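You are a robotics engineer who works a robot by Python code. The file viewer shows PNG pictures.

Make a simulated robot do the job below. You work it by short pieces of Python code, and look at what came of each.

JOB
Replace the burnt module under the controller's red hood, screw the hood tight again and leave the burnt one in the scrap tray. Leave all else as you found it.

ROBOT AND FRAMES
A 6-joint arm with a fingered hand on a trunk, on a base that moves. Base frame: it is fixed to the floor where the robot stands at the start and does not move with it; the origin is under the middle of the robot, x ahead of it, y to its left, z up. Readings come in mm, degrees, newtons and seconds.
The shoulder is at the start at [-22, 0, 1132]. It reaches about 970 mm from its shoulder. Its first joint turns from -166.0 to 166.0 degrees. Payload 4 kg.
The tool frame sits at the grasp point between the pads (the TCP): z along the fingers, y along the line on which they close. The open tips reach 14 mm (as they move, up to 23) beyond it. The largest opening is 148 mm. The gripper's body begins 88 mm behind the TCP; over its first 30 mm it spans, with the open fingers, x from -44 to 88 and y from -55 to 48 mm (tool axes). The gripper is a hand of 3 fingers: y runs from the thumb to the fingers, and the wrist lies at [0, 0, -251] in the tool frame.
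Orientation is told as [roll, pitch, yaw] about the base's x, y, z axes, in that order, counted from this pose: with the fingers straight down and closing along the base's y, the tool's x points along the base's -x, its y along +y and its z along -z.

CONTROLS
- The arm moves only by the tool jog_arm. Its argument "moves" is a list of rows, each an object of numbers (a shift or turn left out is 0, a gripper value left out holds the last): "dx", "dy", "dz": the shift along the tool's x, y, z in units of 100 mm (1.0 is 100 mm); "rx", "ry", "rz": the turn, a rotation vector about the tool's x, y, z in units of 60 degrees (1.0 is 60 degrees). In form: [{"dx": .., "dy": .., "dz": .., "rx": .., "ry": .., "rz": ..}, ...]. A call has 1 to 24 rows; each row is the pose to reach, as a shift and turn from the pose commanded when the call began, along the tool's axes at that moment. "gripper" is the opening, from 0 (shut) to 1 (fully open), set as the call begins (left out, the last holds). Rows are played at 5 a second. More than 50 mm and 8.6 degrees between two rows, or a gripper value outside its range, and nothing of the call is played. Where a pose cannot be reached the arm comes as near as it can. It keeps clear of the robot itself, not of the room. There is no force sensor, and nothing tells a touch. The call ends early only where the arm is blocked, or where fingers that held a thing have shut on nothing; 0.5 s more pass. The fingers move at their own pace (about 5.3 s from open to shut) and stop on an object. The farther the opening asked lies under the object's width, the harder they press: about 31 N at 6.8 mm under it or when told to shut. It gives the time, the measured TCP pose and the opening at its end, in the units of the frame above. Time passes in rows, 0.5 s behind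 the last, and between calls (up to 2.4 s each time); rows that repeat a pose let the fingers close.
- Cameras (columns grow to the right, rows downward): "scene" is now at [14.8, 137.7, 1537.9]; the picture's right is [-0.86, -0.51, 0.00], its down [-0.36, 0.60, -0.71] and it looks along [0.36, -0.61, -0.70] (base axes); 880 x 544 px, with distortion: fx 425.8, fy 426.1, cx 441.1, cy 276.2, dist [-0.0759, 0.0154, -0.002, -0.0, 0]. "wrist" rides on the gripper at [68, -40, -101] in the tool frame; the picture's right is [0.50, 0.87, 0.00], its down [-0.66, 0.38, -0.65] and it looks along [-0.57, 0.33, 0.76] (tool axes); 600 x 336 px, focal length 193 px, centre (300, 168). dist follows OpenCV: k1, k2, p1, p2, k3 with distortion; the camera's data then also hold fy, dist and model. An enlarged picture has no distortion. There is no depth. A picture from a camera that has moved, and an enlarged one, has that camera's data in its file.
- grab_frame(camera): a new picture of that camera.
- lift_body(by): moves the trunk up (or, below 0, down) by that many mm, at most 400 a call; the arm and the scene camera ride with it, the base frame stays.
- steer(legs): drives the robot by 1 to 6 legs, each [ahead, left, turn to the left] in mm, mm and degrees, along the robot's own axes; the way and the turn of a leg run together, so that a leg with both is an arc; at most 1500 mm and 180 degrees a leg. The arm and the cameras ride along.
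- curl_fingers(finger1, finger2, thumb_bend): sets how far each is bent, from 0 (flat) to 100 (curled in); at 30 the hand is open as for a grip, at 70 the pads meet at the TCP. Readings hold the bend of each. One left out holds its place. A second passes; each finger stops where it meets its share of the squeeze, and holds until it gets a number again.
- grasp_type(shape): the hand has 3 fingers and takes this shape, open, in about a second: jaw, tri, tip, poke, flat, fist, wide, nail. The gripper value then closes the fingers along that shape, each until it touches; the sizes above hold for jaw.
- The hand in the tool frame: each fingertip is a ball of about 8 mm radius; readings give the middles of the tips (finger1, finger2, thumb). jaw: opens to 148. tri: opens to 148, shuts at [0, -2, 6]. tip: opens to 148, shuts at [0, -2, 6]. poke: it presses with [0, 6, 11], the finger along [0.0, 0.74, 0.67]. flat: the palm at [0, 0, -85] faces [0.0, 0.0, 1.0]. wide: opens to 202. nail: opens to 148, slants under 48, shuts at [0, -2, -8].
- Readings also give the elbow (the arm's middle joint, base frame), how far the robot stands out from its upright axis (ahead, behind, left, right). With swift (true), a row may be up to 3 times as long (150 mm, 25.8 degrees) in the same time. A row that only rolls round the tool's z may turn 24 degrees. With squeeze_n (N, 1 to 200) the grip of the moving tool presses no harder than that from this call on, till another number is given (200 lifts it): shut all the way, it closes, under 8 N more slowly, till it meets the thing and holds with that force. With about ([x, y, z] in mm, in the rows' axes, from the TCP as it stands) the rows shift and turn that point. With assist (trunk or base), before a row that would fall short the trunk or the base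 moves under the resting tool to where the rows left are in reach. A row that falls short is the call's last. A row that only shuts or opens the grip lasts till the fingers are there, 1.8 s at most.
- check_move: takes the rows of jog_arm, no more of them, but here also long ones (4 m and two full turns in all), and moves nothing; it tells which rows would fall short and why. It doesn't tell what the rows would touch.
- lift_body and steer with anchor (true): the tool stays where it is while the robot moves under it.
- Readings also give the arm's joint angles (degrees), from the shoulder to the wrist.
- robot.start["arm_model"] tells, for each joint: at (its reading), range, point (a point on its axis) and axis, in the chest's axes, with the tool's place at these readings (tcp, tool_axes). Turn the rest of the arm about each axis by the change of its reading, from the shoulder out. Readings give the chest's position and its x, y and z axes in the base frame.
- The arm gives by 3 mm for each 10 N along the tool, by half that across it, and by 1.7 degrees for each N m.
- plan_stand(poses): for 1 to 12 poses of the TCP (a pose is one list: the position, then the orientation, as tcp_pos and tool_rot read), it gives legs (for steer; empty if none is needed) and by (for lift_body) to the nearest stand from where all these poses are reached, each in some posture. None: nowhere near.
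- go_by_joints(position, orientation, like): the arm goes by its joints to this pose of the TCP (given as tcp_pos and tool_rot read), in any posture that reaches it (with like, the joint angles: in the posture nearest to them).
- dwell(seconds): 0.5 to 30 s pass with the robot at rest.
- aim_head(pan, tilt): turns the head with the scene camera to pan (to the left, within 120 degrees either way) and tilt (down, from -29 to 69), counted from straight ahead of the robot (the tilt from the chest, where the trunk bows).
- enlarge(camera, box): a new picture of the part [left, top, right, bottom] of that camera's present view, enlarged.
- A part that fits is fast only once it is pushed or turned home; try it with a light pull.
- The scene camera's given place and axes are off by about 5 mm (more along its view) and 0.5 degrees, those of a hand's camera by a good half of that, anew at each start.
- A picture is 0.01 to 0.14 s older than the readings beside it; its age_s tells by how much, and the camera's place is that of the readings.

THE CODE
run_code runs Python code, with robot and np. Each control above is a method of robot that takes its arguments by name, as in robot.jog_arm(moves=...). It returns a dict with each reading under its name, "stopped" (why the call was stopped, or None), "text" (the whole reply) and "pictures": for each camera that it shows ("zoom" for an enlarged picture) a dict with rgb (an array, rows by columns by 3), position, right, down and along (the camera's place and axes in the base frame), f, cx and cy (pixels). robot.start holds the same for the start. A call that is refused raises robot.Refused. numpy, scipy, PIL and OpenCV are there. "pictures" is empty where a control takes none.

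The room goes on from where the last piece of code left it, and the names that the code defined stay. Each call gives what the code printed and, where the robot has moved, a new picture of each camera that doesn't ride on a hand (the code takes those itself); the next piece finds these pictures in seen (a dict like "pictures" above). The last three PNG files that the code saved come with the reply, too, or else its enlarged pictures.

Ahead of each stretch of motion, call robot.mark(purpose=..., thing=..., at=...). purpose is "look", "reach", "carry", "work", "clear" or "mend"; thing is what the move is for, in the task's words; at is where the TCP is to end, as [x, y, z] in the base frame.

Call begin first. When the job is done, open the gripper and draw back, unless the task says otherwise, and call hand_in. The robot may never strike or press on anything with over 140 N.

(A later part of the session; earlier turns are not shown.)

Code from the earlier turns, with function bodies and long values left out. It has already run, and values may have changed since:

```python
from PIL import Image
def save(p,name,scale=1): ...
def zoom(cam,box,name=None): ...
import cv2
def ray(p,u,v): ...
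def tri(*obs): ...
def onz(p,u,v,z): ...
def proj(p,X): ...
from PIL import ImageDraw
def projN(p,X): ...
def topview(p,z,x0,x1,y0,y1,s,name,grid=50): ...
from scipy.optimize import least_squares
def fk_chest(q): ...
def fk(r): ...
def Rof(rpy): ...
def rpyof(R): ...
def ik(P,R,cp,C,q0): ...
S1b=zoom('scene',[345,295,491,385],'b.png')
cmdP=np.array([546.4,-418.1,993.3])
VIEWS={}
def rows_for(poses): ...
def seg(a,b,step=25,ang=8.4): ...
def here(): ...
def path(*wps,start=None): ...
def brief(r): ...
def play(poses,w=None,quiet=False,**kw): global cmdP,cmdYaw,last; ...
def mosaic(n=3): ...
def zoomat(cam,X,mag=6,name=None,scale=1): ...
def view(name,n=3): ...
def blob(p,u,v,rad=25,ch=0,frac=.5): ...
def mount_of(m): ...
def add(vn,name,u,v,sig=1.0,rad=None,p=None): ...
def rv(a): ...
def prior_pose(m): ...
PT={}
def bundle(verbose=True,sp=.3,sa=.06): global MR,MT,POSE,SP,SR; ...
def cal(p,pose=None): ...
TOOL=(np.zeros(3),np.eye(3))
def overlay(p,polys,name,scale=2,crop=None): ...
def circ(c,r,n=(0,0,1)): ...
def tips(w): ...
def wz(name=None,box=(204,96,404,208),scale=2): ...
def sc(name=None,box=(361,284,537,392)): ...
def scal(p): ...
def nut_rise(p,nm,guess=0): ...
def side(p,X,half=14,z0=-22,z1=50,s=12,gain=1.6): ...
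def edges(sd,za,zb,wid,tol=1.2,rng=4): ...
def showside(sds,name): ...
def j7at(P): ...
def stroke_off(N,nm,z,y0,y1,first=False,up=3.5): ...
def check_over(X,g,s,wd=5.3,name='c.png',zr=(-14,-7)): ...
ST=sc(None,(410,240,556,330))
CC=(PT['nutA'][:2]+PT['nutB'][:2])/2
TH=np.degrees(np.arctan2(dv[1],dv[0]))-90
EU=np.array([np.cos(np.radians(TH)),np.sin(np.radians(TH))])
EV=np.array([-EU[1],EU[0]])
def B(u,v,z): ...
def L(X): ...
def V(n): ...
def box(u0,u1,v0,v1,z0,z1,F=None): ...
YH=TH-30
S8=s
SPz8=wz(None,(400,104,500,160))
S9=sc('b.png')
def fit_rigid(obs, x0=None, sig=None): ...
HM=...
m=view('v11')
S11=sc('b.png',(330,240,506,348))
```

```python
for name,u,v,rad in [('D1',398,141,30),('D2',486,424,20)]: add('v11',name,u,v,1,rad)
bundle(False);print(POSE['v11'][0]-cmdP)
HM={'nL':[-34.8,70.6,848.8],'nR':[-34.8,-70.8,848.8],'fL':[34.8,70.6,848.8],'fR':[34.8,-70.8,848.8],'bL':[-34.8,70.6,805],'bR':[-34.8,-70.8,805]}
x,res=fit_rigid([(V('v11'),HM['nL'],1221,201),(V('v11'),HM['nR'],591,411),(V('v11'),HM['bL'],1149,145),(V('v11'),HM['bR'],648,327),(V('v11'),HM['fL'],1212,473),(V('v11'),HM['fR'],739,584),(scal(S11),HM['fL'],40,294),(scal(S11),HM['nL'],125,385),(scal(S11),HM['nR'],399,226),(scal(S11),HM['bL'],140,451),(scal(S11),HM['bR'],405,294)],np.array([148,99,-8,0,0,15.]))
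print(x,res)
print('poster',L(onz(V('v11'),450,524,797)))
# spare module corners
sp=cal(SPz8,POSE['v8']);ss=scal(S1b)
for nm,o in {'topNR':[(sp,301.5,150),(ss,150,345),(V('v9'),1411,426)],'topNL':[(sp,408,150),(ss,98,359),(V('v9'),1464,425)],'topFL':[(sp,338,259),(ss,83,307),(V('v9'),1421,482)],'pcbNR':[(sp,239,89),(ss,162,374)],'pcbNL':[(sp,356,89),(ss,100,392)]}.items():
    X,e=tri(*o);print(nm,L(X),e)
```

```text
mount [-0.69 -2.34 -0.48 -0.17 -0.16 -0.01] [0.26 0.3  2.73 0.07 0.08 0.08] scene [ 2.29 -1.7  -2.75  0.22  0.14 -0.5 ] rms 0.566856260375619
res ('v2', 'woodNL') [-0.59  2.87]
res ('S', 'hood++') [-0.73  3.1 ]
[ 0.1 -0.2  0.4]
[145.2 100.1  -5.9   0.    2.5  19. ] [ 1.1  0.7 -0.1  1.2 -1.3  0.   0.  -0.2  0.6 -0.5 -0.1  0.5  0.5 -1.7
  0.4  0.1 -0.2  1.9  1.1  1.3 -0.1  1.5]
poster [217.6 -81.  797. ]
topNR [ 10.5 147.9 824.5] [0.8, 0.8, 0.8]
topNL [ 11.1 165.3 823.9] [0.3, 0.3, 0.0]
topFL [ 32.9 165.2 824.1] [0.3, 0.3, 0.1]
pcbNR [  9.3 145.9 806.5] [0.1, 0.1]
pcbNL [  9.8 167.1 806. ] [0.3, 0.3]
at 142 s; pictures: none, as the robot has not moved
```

```python
robot.mark(purpose='clear',thing='red hood on the mat',at=B(143,99,893).tolist())
r=play(path([*B(143,99,859),YH])*1)
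r=play([here()]+path([*B(143,99,892),YH,11]),w=40)
robot.mark(purpose='reach',thing='burnt module',at=B(0,-44.6,838).tolist())
r=play(path([*B(128,84,903),YH+4,30],[*B(15,-30,895),TH-3,35],[*B(0,-44.6,872),TH,16]))
m=view('v12');save(m,'a.png');S12=sc('b.png',(330,255,530,378));g12=wz('c.png',(253,100,353,156))
```

```text
t 142.5 cmd [ 729.8 -271.1  859.   -43.7] tcp [730.2, -271.3, 859.5] [-0.1, -0.1, -43.7] fk [ 730.2 -271.4  860.2] w 16.1 j7 -53.4 tips [[6.7, -4.0, 1.2], [-10.5, 10.2, 3.7], [0.1, -11.1, 3.0]] bend [73.0, 67.0, 66.0] chest [47.7, -194.6, 1136.5]  
t 144.6 cmd [ 729.8 -271.1  892.   -43.7] tcp [730.2, -272.1, 890.9] [0.0, 0.0, -43.7] fk [ 730.3 -270.8  891.7] w 40.0 j7 -53.5 tips [[24.5, 14.4, 5.8], [-24.4, 14.1, 5.2], [-0.6, -27.9, 6.1]] bend [59.0, 59.0, 59.0] chest [47.7, -194.6, 1136.5]  
t 146.7 cmd [ 556.9 -376.8  872.   -13.7] tcp [557.4, -377.4, 873.2] [0.1, -0.1, -13.7] fk [ 556.8 -376.2  873. ] w 40.0 j7 -100.9 tips [[24.5, 14.4, 5.8], [-24.4, 14.1, 5.2], [-0.6, -27.9, 6.1]] bend [59.0, 59.0, 59.0] chest [47.7, -194.7, 1136.5]
at 147 s; pictures: scene, a.png, b.png, c.png
```

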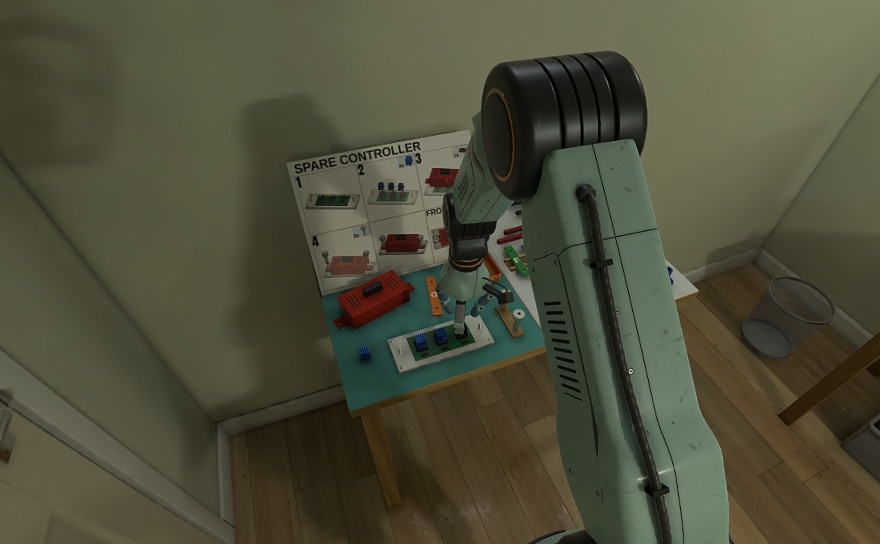

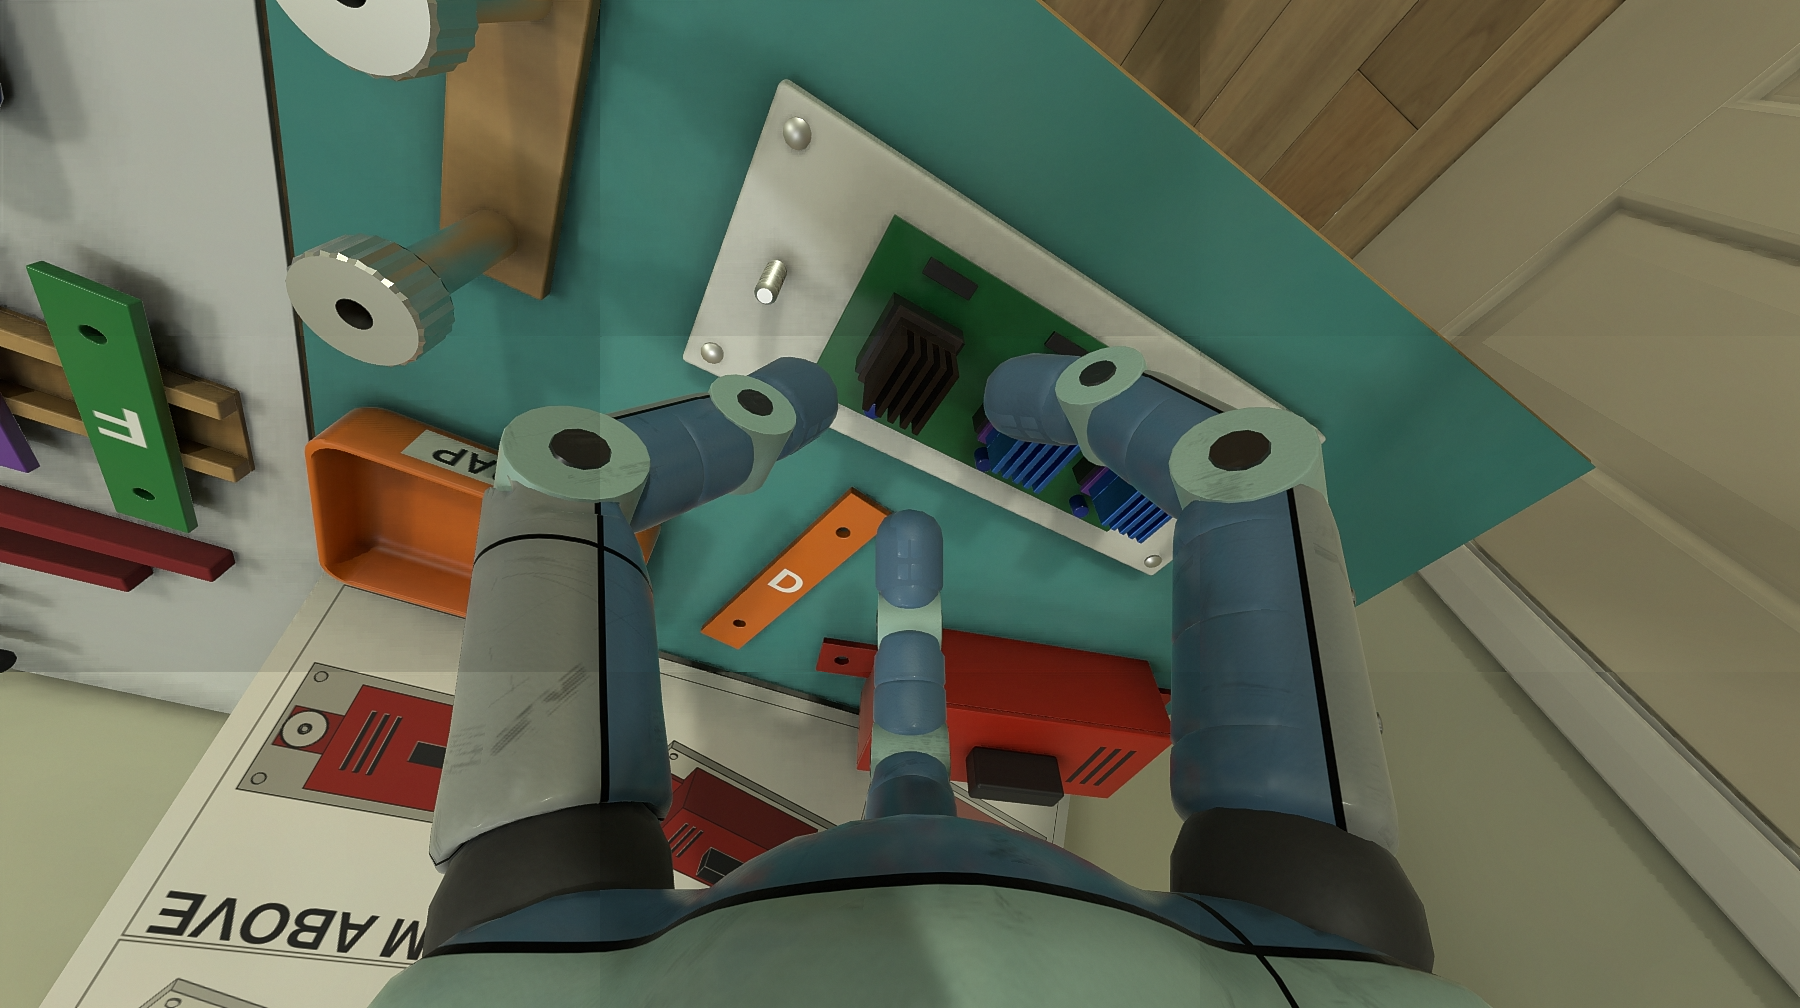

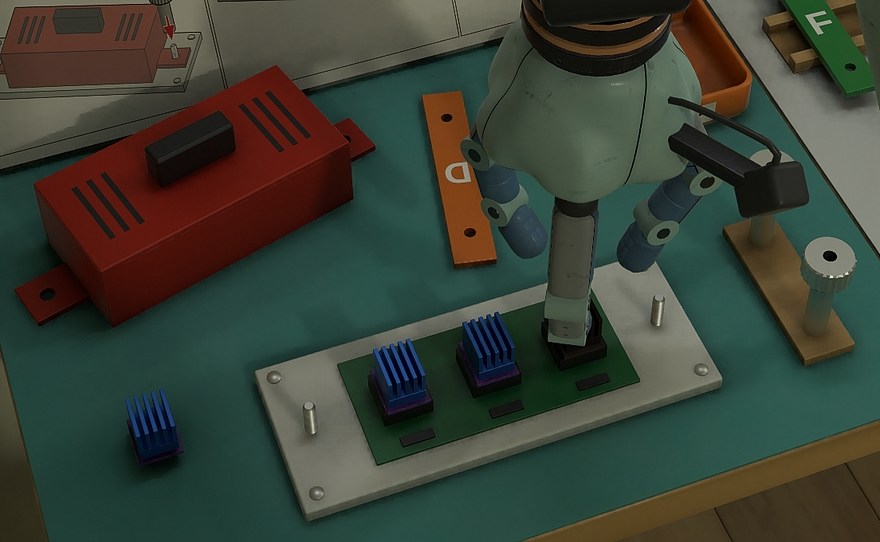

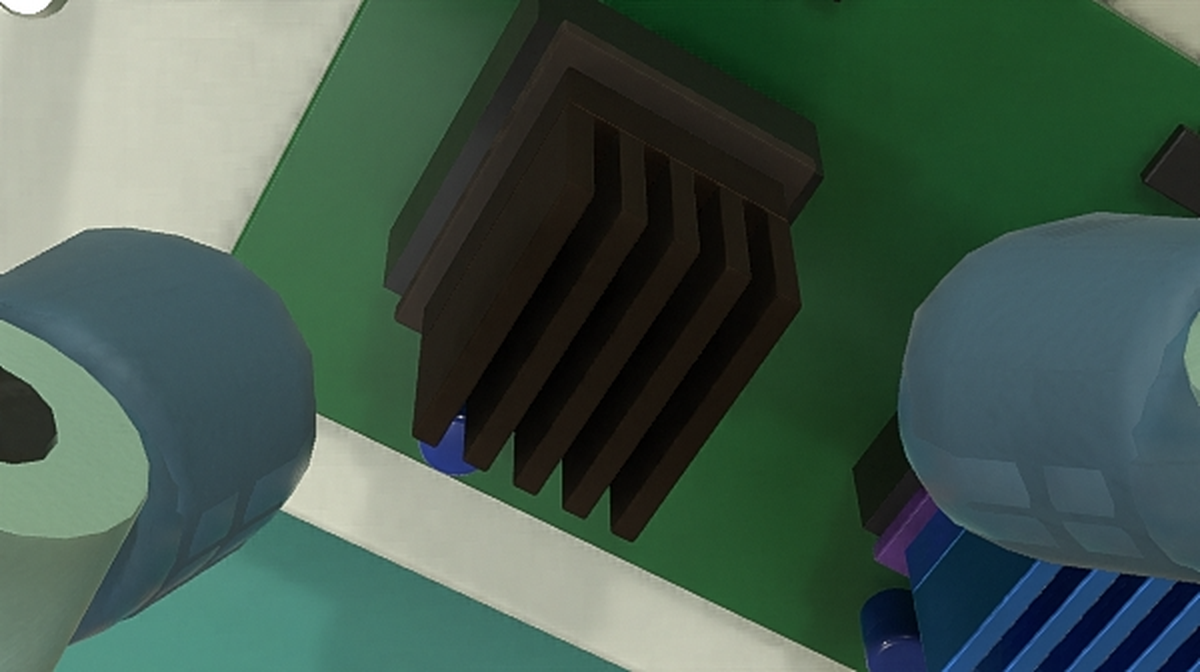

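```python
def bright(p,g=.55):
    q=dict(p);q['rgb']=(255*(p['rgb']/255.)**g).astype('u1');return q
g12=wz(None,(253,92,353,148));save(bright(g12),'a.png',2)
S12b=sc(None,(400,310,498,370));save(bright(S12b),'b.png',1.5)
g12b=wz(None,(310,130,410,186));save(bright(g12b),'c.png',2)
for name,u,v,rad in [('nB2',354,314,34),('D1',843,533,14),('D2',739,623,12)]: add('v12',name,u,v,.7,rad)
for name,u,v in [('riv-+',797,133.5),('riv--',712,353),('riv+-',1153,561),('studB',765,296),('pcbNR',895,215)]: add('v12',name,u,v,1.0)
add('S','pcbNR',640,380,1,p=S12)
bundle(False);print(POSE['v12'][0]-cmdP,L(PT['pcbNR']),L(PT['studB']))
```

```text
mount [-0.68 -2.32 -0.48 -0.16 -0.15 -0.01] [0.25 0.29 2.73 0.07 0.08 0.08] scene [ 2.21 -1.73 -2.85  0.22  0.14 -0.5 ] rms 0.5548976826917534
res ('v2', 'woodNL') [-0.6   2.87]
res ('S', 'hood++') [-0.75  3.12]
[0.2 0.2 0.7] [-29.8 -66.2 806.8] [ -0.1 -88.2 825. ]
at 147 s; pictures: a.png, b.png, c.png
```

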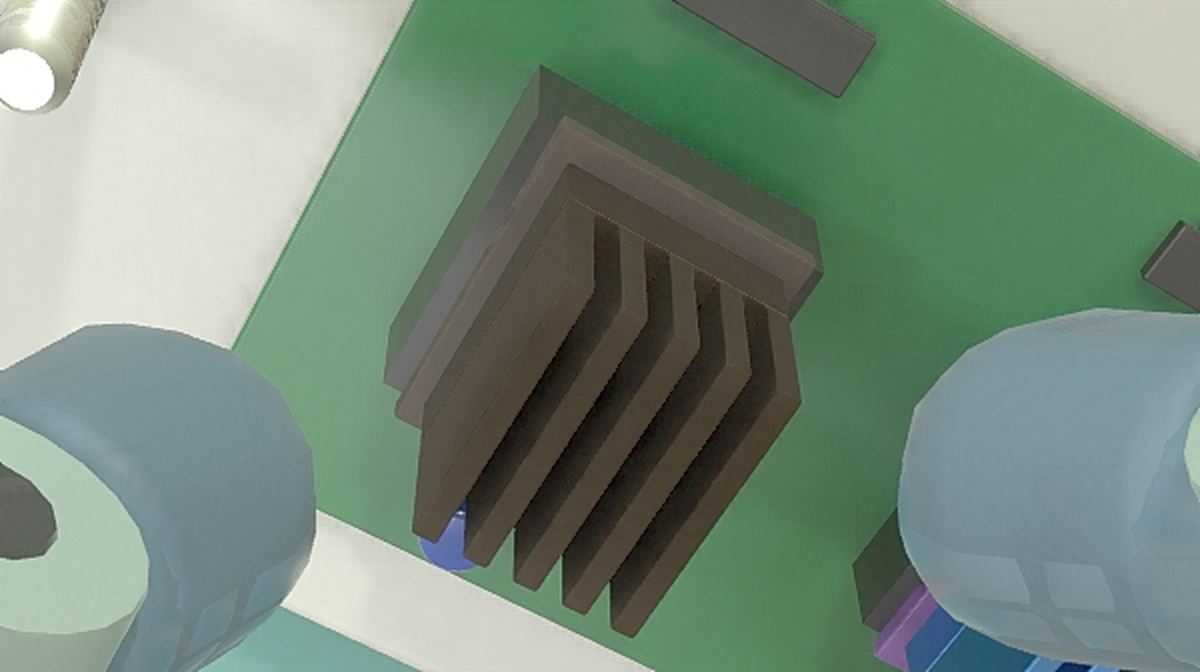

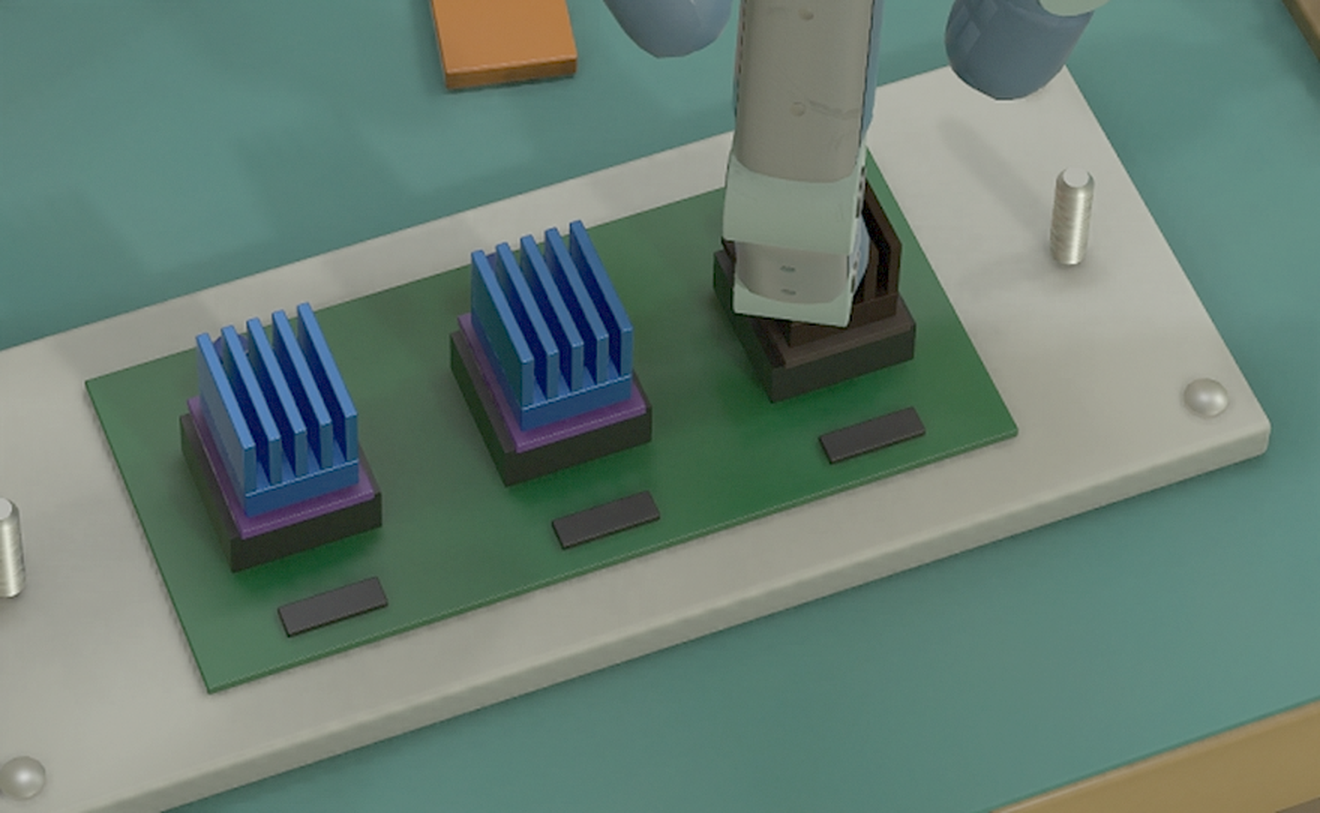

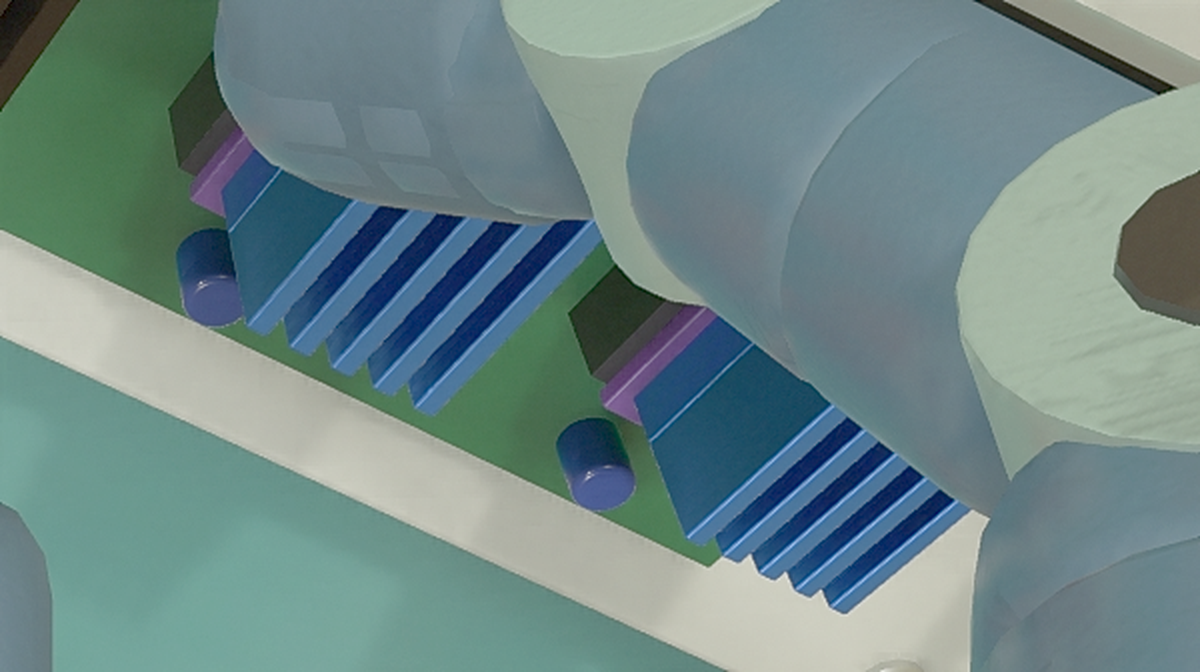

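```python
a=cal(g12,POSE['v12']);b=cal(g12b,POSE['v12']);s=scal(S12b)
def T(nm,*o):
    X,e=tri(*o)
    with np.printoptions(precision=2): print(nm,L(X),e)
    return L(X)
k=1.5
T('burnt topNR',(a,569/2,276/2),(s,901/k,243/k))
T('mid topFR',(b,247/2,326/2),(s,581/k,221/k));T('mid topFL',(b,432/2,416/2),(s,471/k,253/k))
T('left topFR',(b,689/2,538/2),(s,307/k,303/k));T('left topFL',(b,846/2,614/2),(s,196/k,336/k))
T('sock botNR',(a,541/2,65/2),(s,913/k,357/k));T('sock botNL',(a,817/2,222/2),(s,773/k,402/k))
T('sock topNL',(a,824/2,270/2),(s,773/k,367/k))
T('pcbFL',(b,710/2,568/2),(s,85/k,381/k))
for nm,u,v,z in [('tNR',569,276,834.3),('tNL',801,402,834.3),('tFR',413,533,834.3),('tFL',634,638,834.3),('sFRb',389,327,806.8),('sFRt',384,383,814.8),('pNR',565,123,816.4),('pNL',814,266,816.4),('pFR',394,415,816.4)]: print(nm,L(onz(a,u/2,v/2,z)))
```

```text
burnt topNR [-10.66 -53.3  836.64] [0.2, 0.2]
mid topFR [ 10.95  -9.23 836.33] [0.1, 0.1]
mid topFL [ 11.12   8.6  836.23] [0.1, 0.1]
left topFR [ 10.93  35.04 836.29] [0.0, 0.0]
left topFL [ 10.97  52.64 836.27] [0.0, 0.0]
sock botNR [-11.88 -56.33 807.76] [0.0, 0.0]
sock botNL [-12.16 -32.48 808.1 ] [0.1, 0.1]
sock topNL [-11.86 -32.51 816.42] [0.2, 0.2]
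pcbFL [ 29.87  65.67 806.86] [0.0, 0.0]
tNR [ -9.8 -52.8 834.3]
tNL [ -9.8 -34.7 834.3]
tFR [ 12.4 -52.6 834.3]
tFL [ 12.3 -34.6 834.3]
sFRb [ 12.5 -56.3 806.8]
sFRt [ 12.9 -56.  814.8]
pNR [-12.1 -54.5 816.4]
pNL [-11.9 -33.4 816.4]
pFR [ 14.2 -54.4 816.4]
at 147 s; pictures: none, as the robot has not moved
```

```python
def thumbpt(p,u,v,x):
    o,d=ray(cal(p,TOOL),u,v);return o+d*(x-o[0])/d[0]
def symtri(p,uvT,uvF):
    q=cal(p,TOOL);n=np.array([.5,.866,0]);M=np.eye(3)-2*np.outer(n,n);q2=dict(q)
    for k in('position','right','down','along'): q2[k]=M@q[k]
    return tri((q,*uvT),(q2,*uvF))
for vn,uv,uv2 in [('v12',(755,402),(580,449)),('v4',(807,425),(644,461))]:
    for x in(8.5,9.5,10.5): print(vn,x,thumbpt(VIEWS[vn],*uv,x),thumbpt(VIEWS[vn],*uv2,x))
P,R=POSE['v12']
X,e=tri((V('v12'),755,402),(scal(S12),662,234));print(R.T@(X-P),e)
X,e=tri((V('v12'),580,449),(scal(S12),707,183));print(R.T@(X-P),e)
print(thumbpt(VIEWS['v12'],711,388,9.5),thumbpt(VIEWS['v12'],795,418,9.5))
```

```text
v12 8.5 [  8.5 -37.7 -11.8] [  8.5 -56.6 -39.3]
v12 9.5 [  9.5 -37.8 -13.3] [  9.5 -56.3 -40.3]
v12 10.5 [ 10.5 -37.9 -14.8] [ 10.5 -56.1 -41.4]
v4 8.5 [  8.5 -27.6 -11.6] [  8.5 -49.  -36.9]
v4 9.5 [  9.5 -27.9 -13.1] [  9.5 -48.9 -37.9]
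v4 10.5 [ 10.5 -28.1 -14.6] [ 10.5 -48.8 -39. ]
[  6.9 -37.6  -9.5] [0.1, 0.1]
[  8.4 -56.6 -39. ] [0.1, 0.1]
[  9.5 -45.3 -15. ] [  9.5 -30.3 -12.7]
at 147 s; pictures: none, as the robot has not moved
```

```python
robot.mark(purpose='reach',thing='burnt module',at=B(0,-41.7,836).tolist())
r=play(path([*B(0,-41.7,854),TH,10],[*B(0,-41.7,836),TH,6]),w=34)
r=play([here()],w=13)
g13=wz(None,(253,110,353,166));save(bright(g13),'a.png',2);S13=sc(None,(420,295,518,355));save(bright(S13),'b.png',1.5)
m=view('v13');save(m,'c.png')
```

```text
t 148.1 cmd [ 557.6 -374.   836.   -13.7] tcp [558.6, -373.8, 836.8] [0.1, 0.0, -13.7] fk [ 558.  -373.7  836.7] w 34.7 j7 -100.8 tips [[21.4, 11.8, 6.0], [-20.7, 12.4, 6.1], [-0.3, -24.9, 5.2]] bend [61.0, 61.0, 61.0] chest [47.8, -194.7, 1136.5]  
t 149.7 cmd [ 557.6 -374.   836.   -13.7] tcp [558.1, -373.5, 835.5] [0.1, -0.1, -13.8] fk [ 557.4 -374.2  835.8] w 24.0 j7 -100.8 tips [[15.6, 8.6, 5.6], [-15.1, 7.5, 5.1], [-0.2, -16.5, 4.2]] bend [65.0, 66.0, 64.0] chest [48.0, -194.7, 1136.5]
at 150 s; pictures: scene, a.png, b.png, c.png
```

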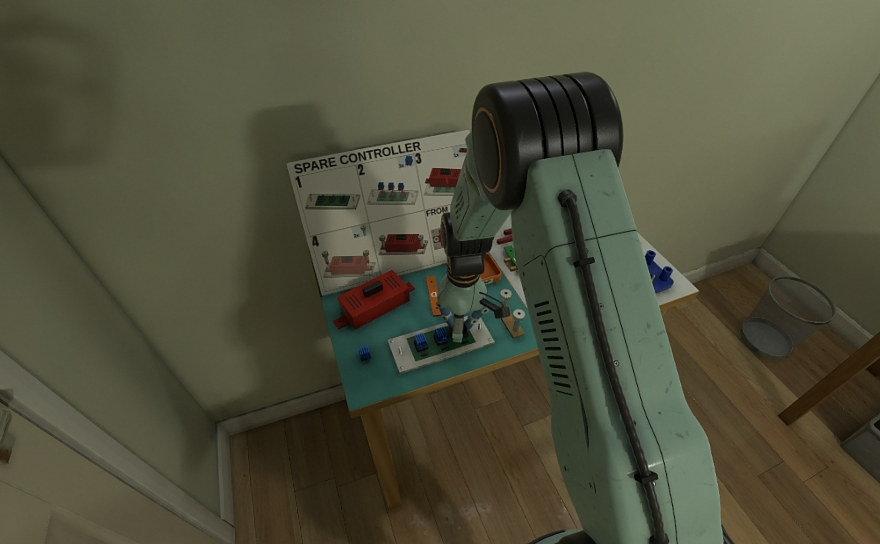

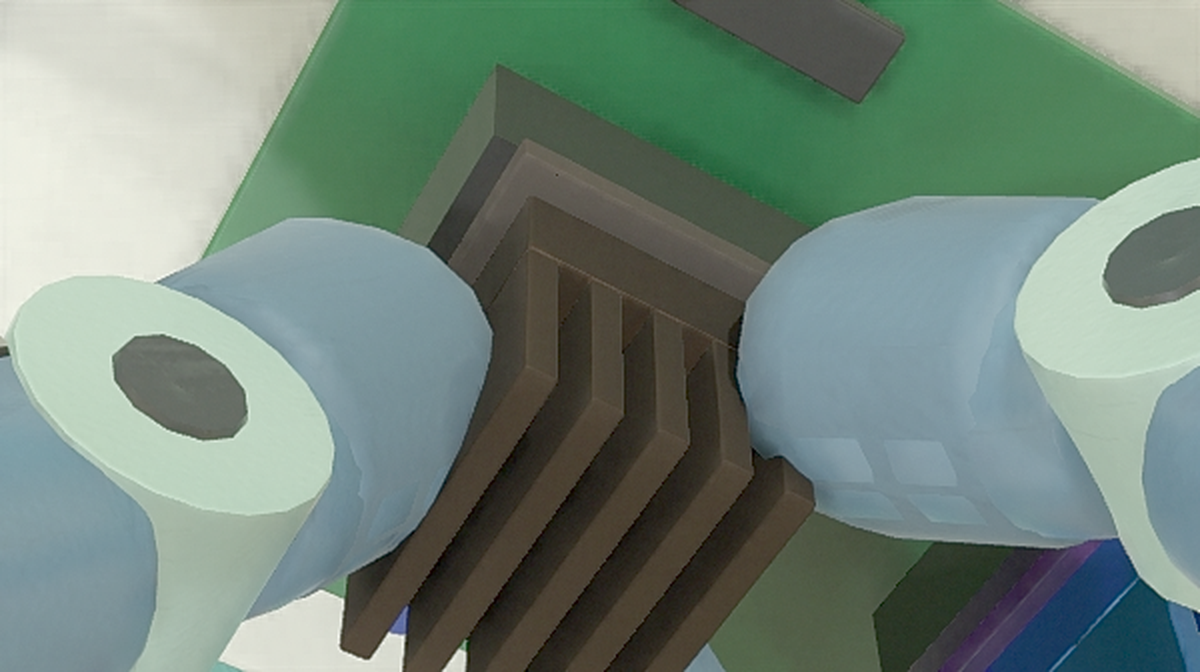

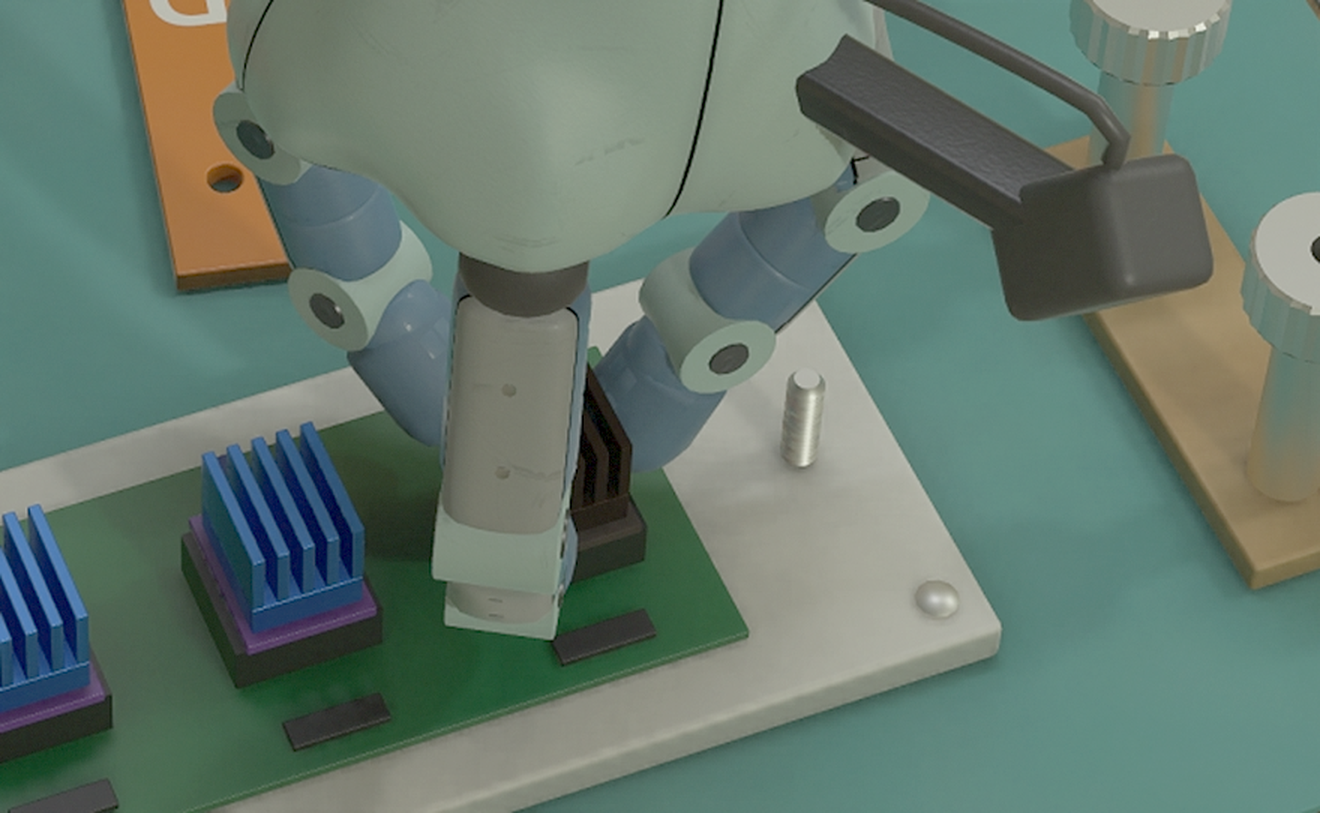

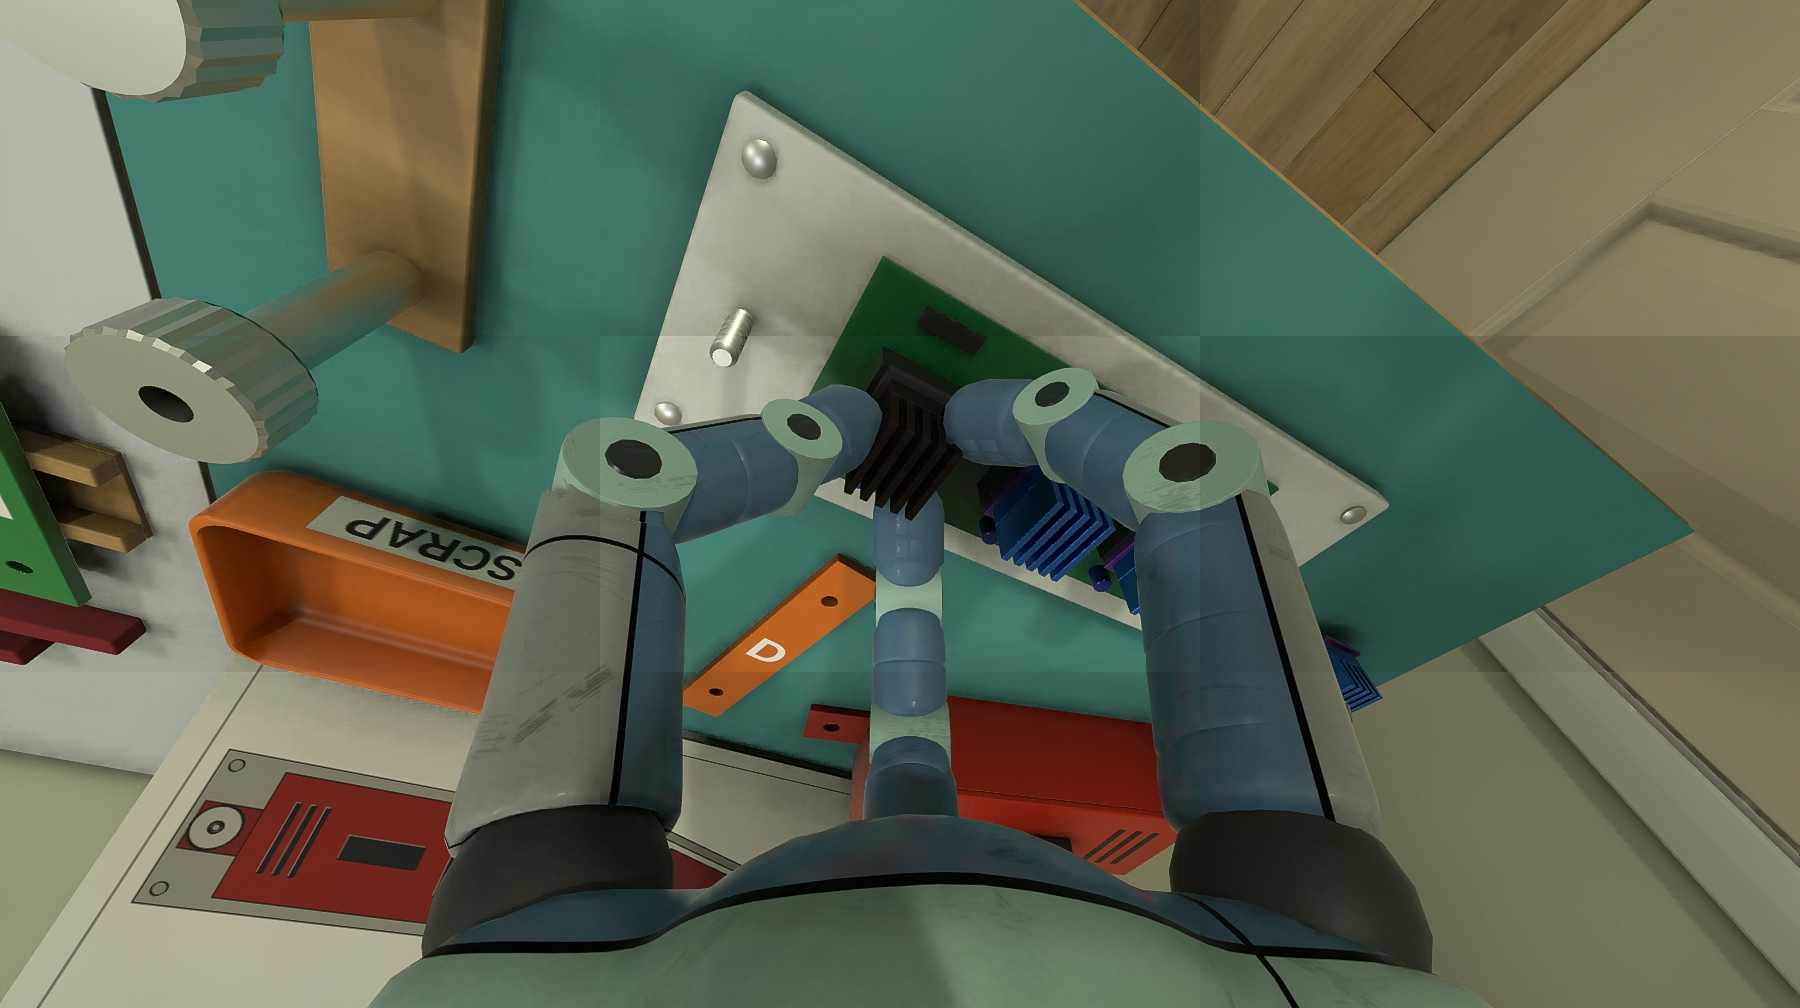

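```python
robot.mark(purpose='work',thing='pull the burnt module out of its socket',at=B(0,-41.7,852).tolist())
r=play(path([*B(0,-41.7,852),TH,2]))
g14=wz(None,(253,110,353,166));save(bright(g14),'a.png',2);S14=sc(None,(420,295,518,355));save(bright(S14),'b.png',1.5)
```

```text
t 152.3 cmd [ 557.6 -374.   852.   -13.7] tcp [556.7, -375.2, 853.9] [0.0, 0.0, -13.7] fk [ 557.7 -373.8  852.6] w 24.0 j7 -100.6 tips [[15.6, 8.6, 5.6], [-15.5, 7.9, 4.3], [-0.2, -16.5, 4.2]] bend [65.0, 66.0, 64.0] chest [47.8, -194.6, 1136.5]
at 152 s; pictures: scene, a.png, b.png
```

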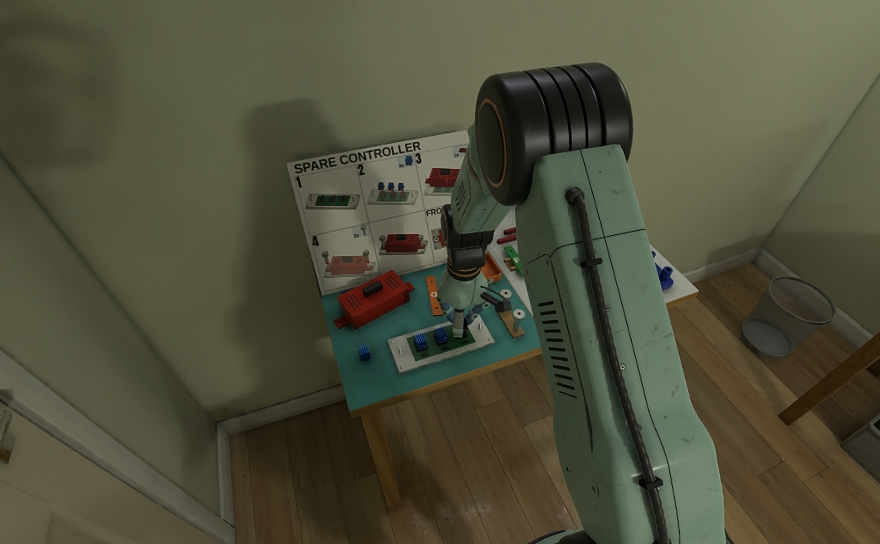

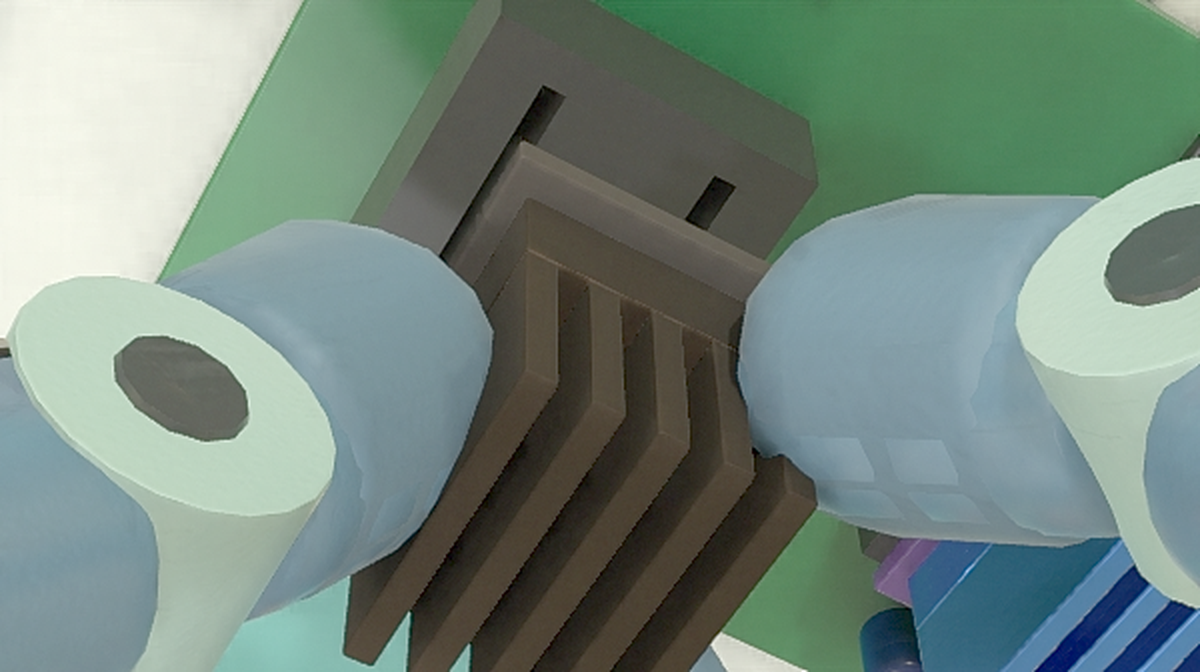

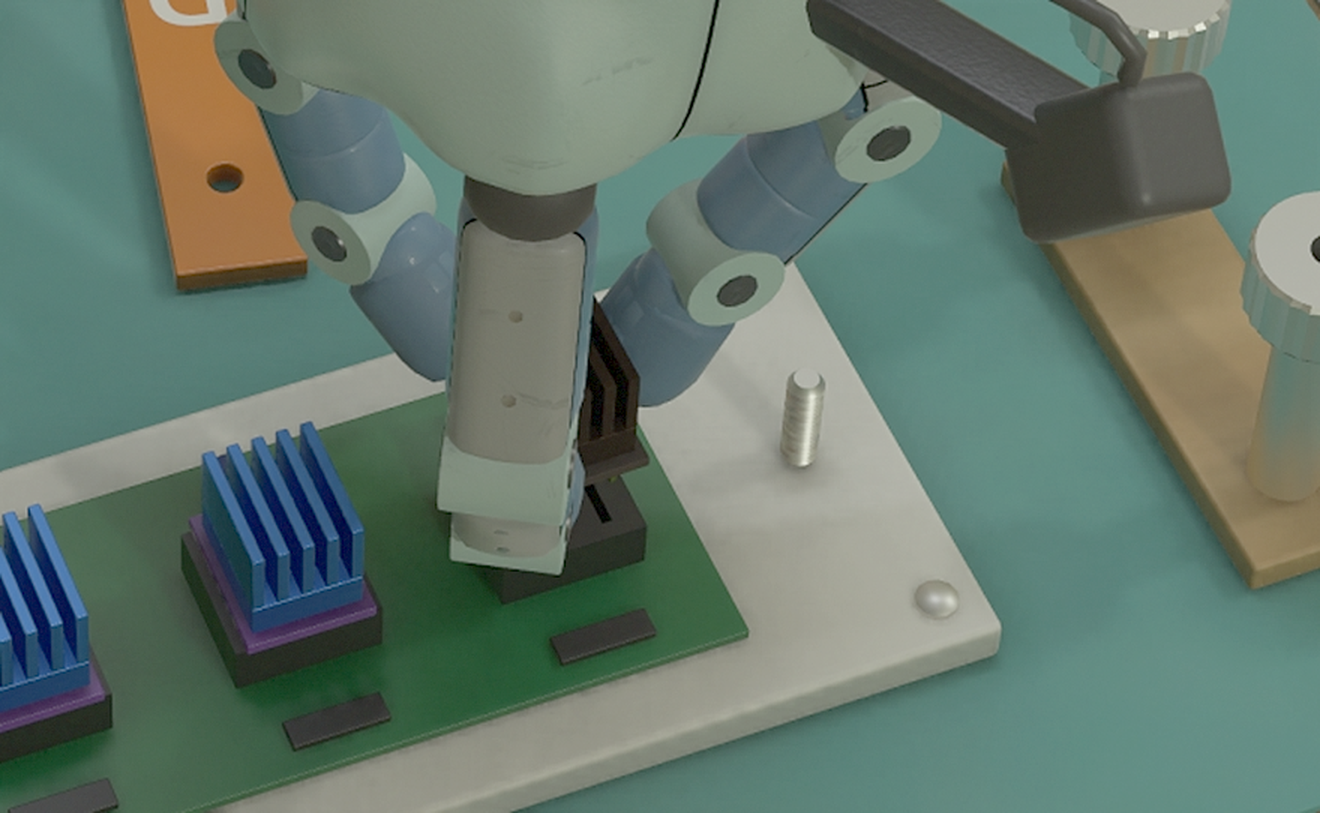

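```python
m=view('v14')
def rrect(cu,cv,hu,hv,r,z,ang=0):
    P=[]
    for su,sv,a0 in[(1,1,0),(-1,1,90),(-1,-1,180),(1,-1,270)]:
        for t in np.radians(a0+np.linspace(0,90,6)): P.append([su*(hu-r)+r*np.cos(t),sv*(hv-r)+r*np.sin(t),0])
    P.append(P[0]);return [B(*(rv([0,0,ang])@p+[cu,cv,z])) for p in np.array(P)]
def ltop(p,z,u0,u1,v0,v1,s):
    us=u1-(np.arange((u1-u0)*s)+.5)/s;vs=v1-(np.arange((v1-v0)*s)+.5)/s
    X=np.concatenate([CC+us[:,None,None]*EU+vs[None,:,None]*EV,np.full((len(us),len(vs),1),z)],-1)
    u,v=projN(p,X);return cv2.remap(p['rgb'],(u-.5).astype('f4'),(v-.5).astype('f4'),cv2.INTER_CUBIC)
def lgrid(im,u0,u1,v0,v1,s,g=10):
    im=Image.fromarray(im);d=ImageDraw.Draw(im,'RGBA')
    for u in np.arange(np.ceil(u0/g)*g,u1,g): d.line([0,(u1-u)*s,im.width,(u1-u)*s],fill=(255,255,0,50));d.text((1,(u1-u)*s),'%d'%u,fill=(255,255,255,255))
    for v in np.arange(np.ceil(v0/g)*g,v1,g): d.line([(v1-v)*s,0,(v1-v)*s,im.height],fill=(255,255,0,50));d.text(((v1-v)*s,1),'%d'%v,fill=(255,255,255,255))
    return np.array(im)
R_=(100,215,-205,-80,4)
ims=[[lgrid(ltop(p,z,*R_),*R_) for p in(V('v1'),V('v2'),V('v4'),scal(ST))] for z in(820,828)]
Image.fromarray(np.vstack([np.hstack(r_) for r_ in ims])).save('a.png')
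```

```text
at 152 s; pictures: a.png
```

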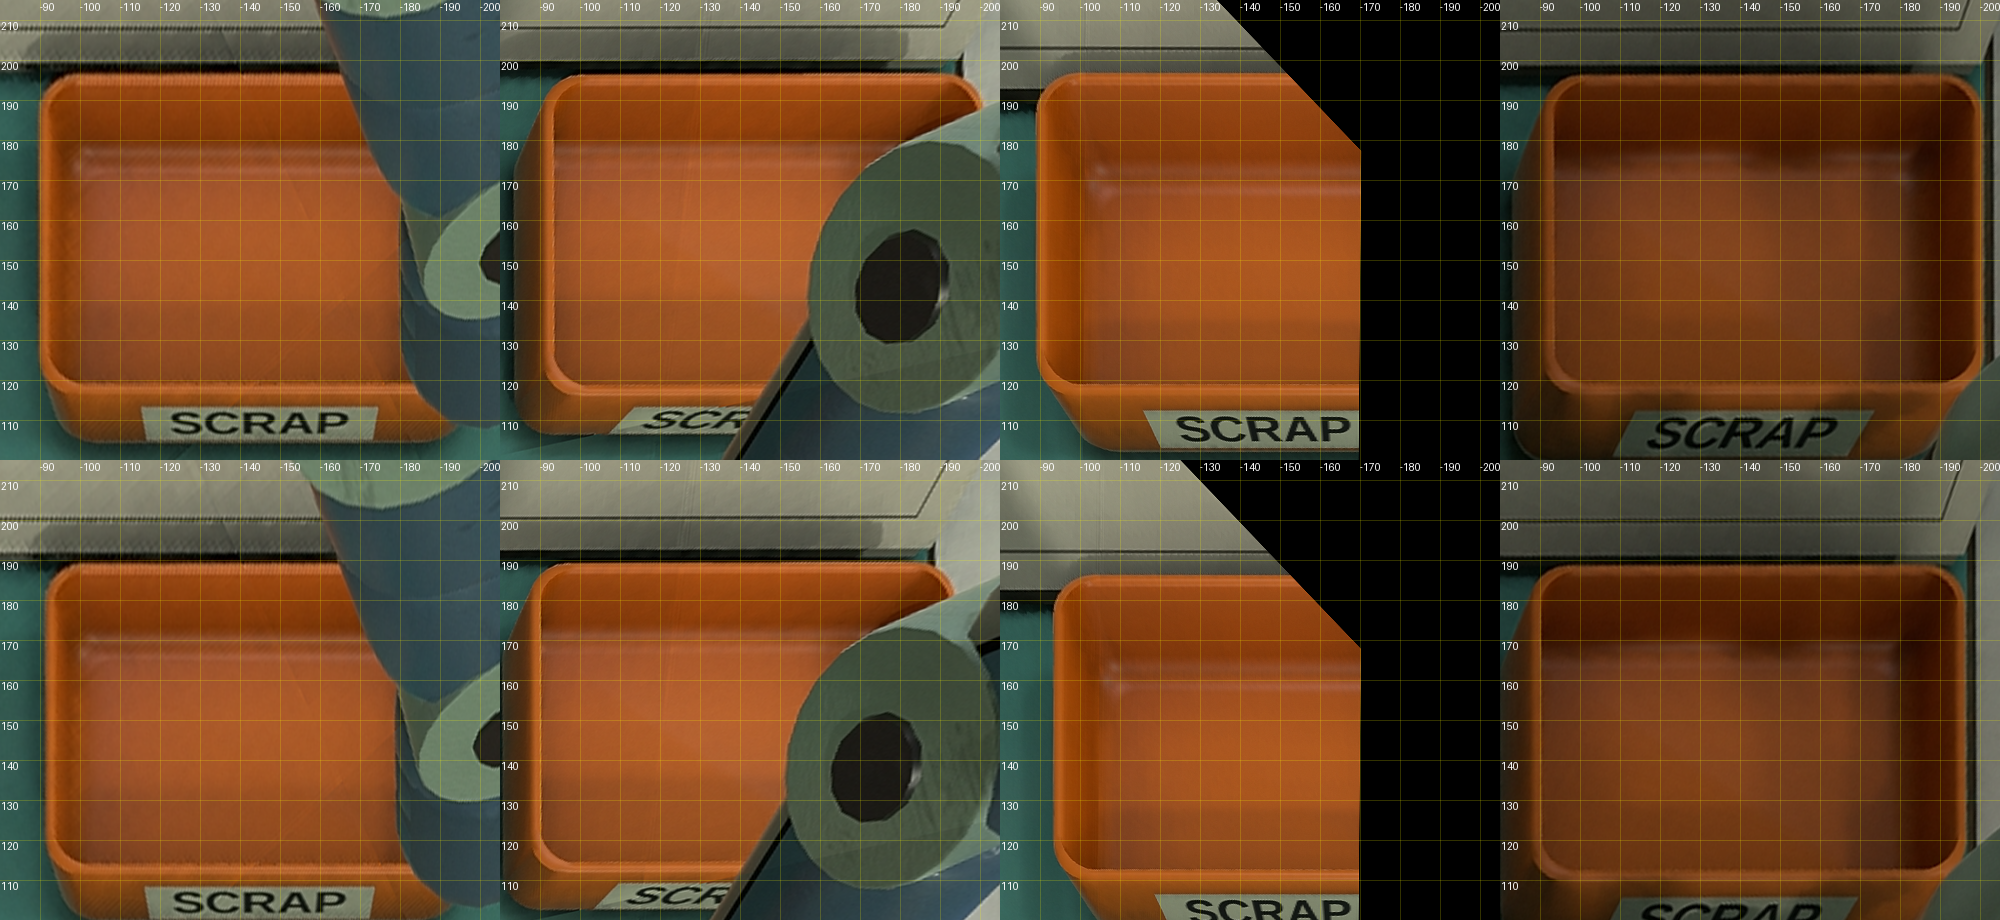

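```python
robot.mark(purpose='carry',thing='burnt module to the scrap tray',at=B(151,-143,826).tolist())
r=play(path([*B(2,-43,866),TH,14],[*B(25,-58,875),TH-4,30],[*B(140,-136,870),TH-28,35],[*B(151,-143,852),TH-30,24],[*B(151,-143,834),TH-30,9],[*B(151,-143,825.8),TH-30,3]))
m=view('v15');save(m,'a.png');S15=sc(None,(430,235,528,295));save(bright(S15,.7),'b.png',1)
S15s=sc(None,(425,312,498,357));save(bright(S15s),'c.png',1)
S15m=sc(None,(330,330,403,375));S15h=sc(None,(315,255,461,345))
```

```text
t 155.2 cmd [ 680.4 -508.1  825.8  -43.7] tcp [679.9, -508.0, 826.2] [0.1, -0.2, -43.7] fk [ 680.4 -508.2  827.3] w 23.6 j7 -75.6 tips [[15.6, 8.6, 5.6], [-13.7, 8.4, 3.5], [-0.2, -16.5, 4.2]] bend [65.0, 66.0, 64.0] chest [47.7, -194.6, 1136.5]
at 155 s; pictures: scene, a.png, b.png, c.png
```

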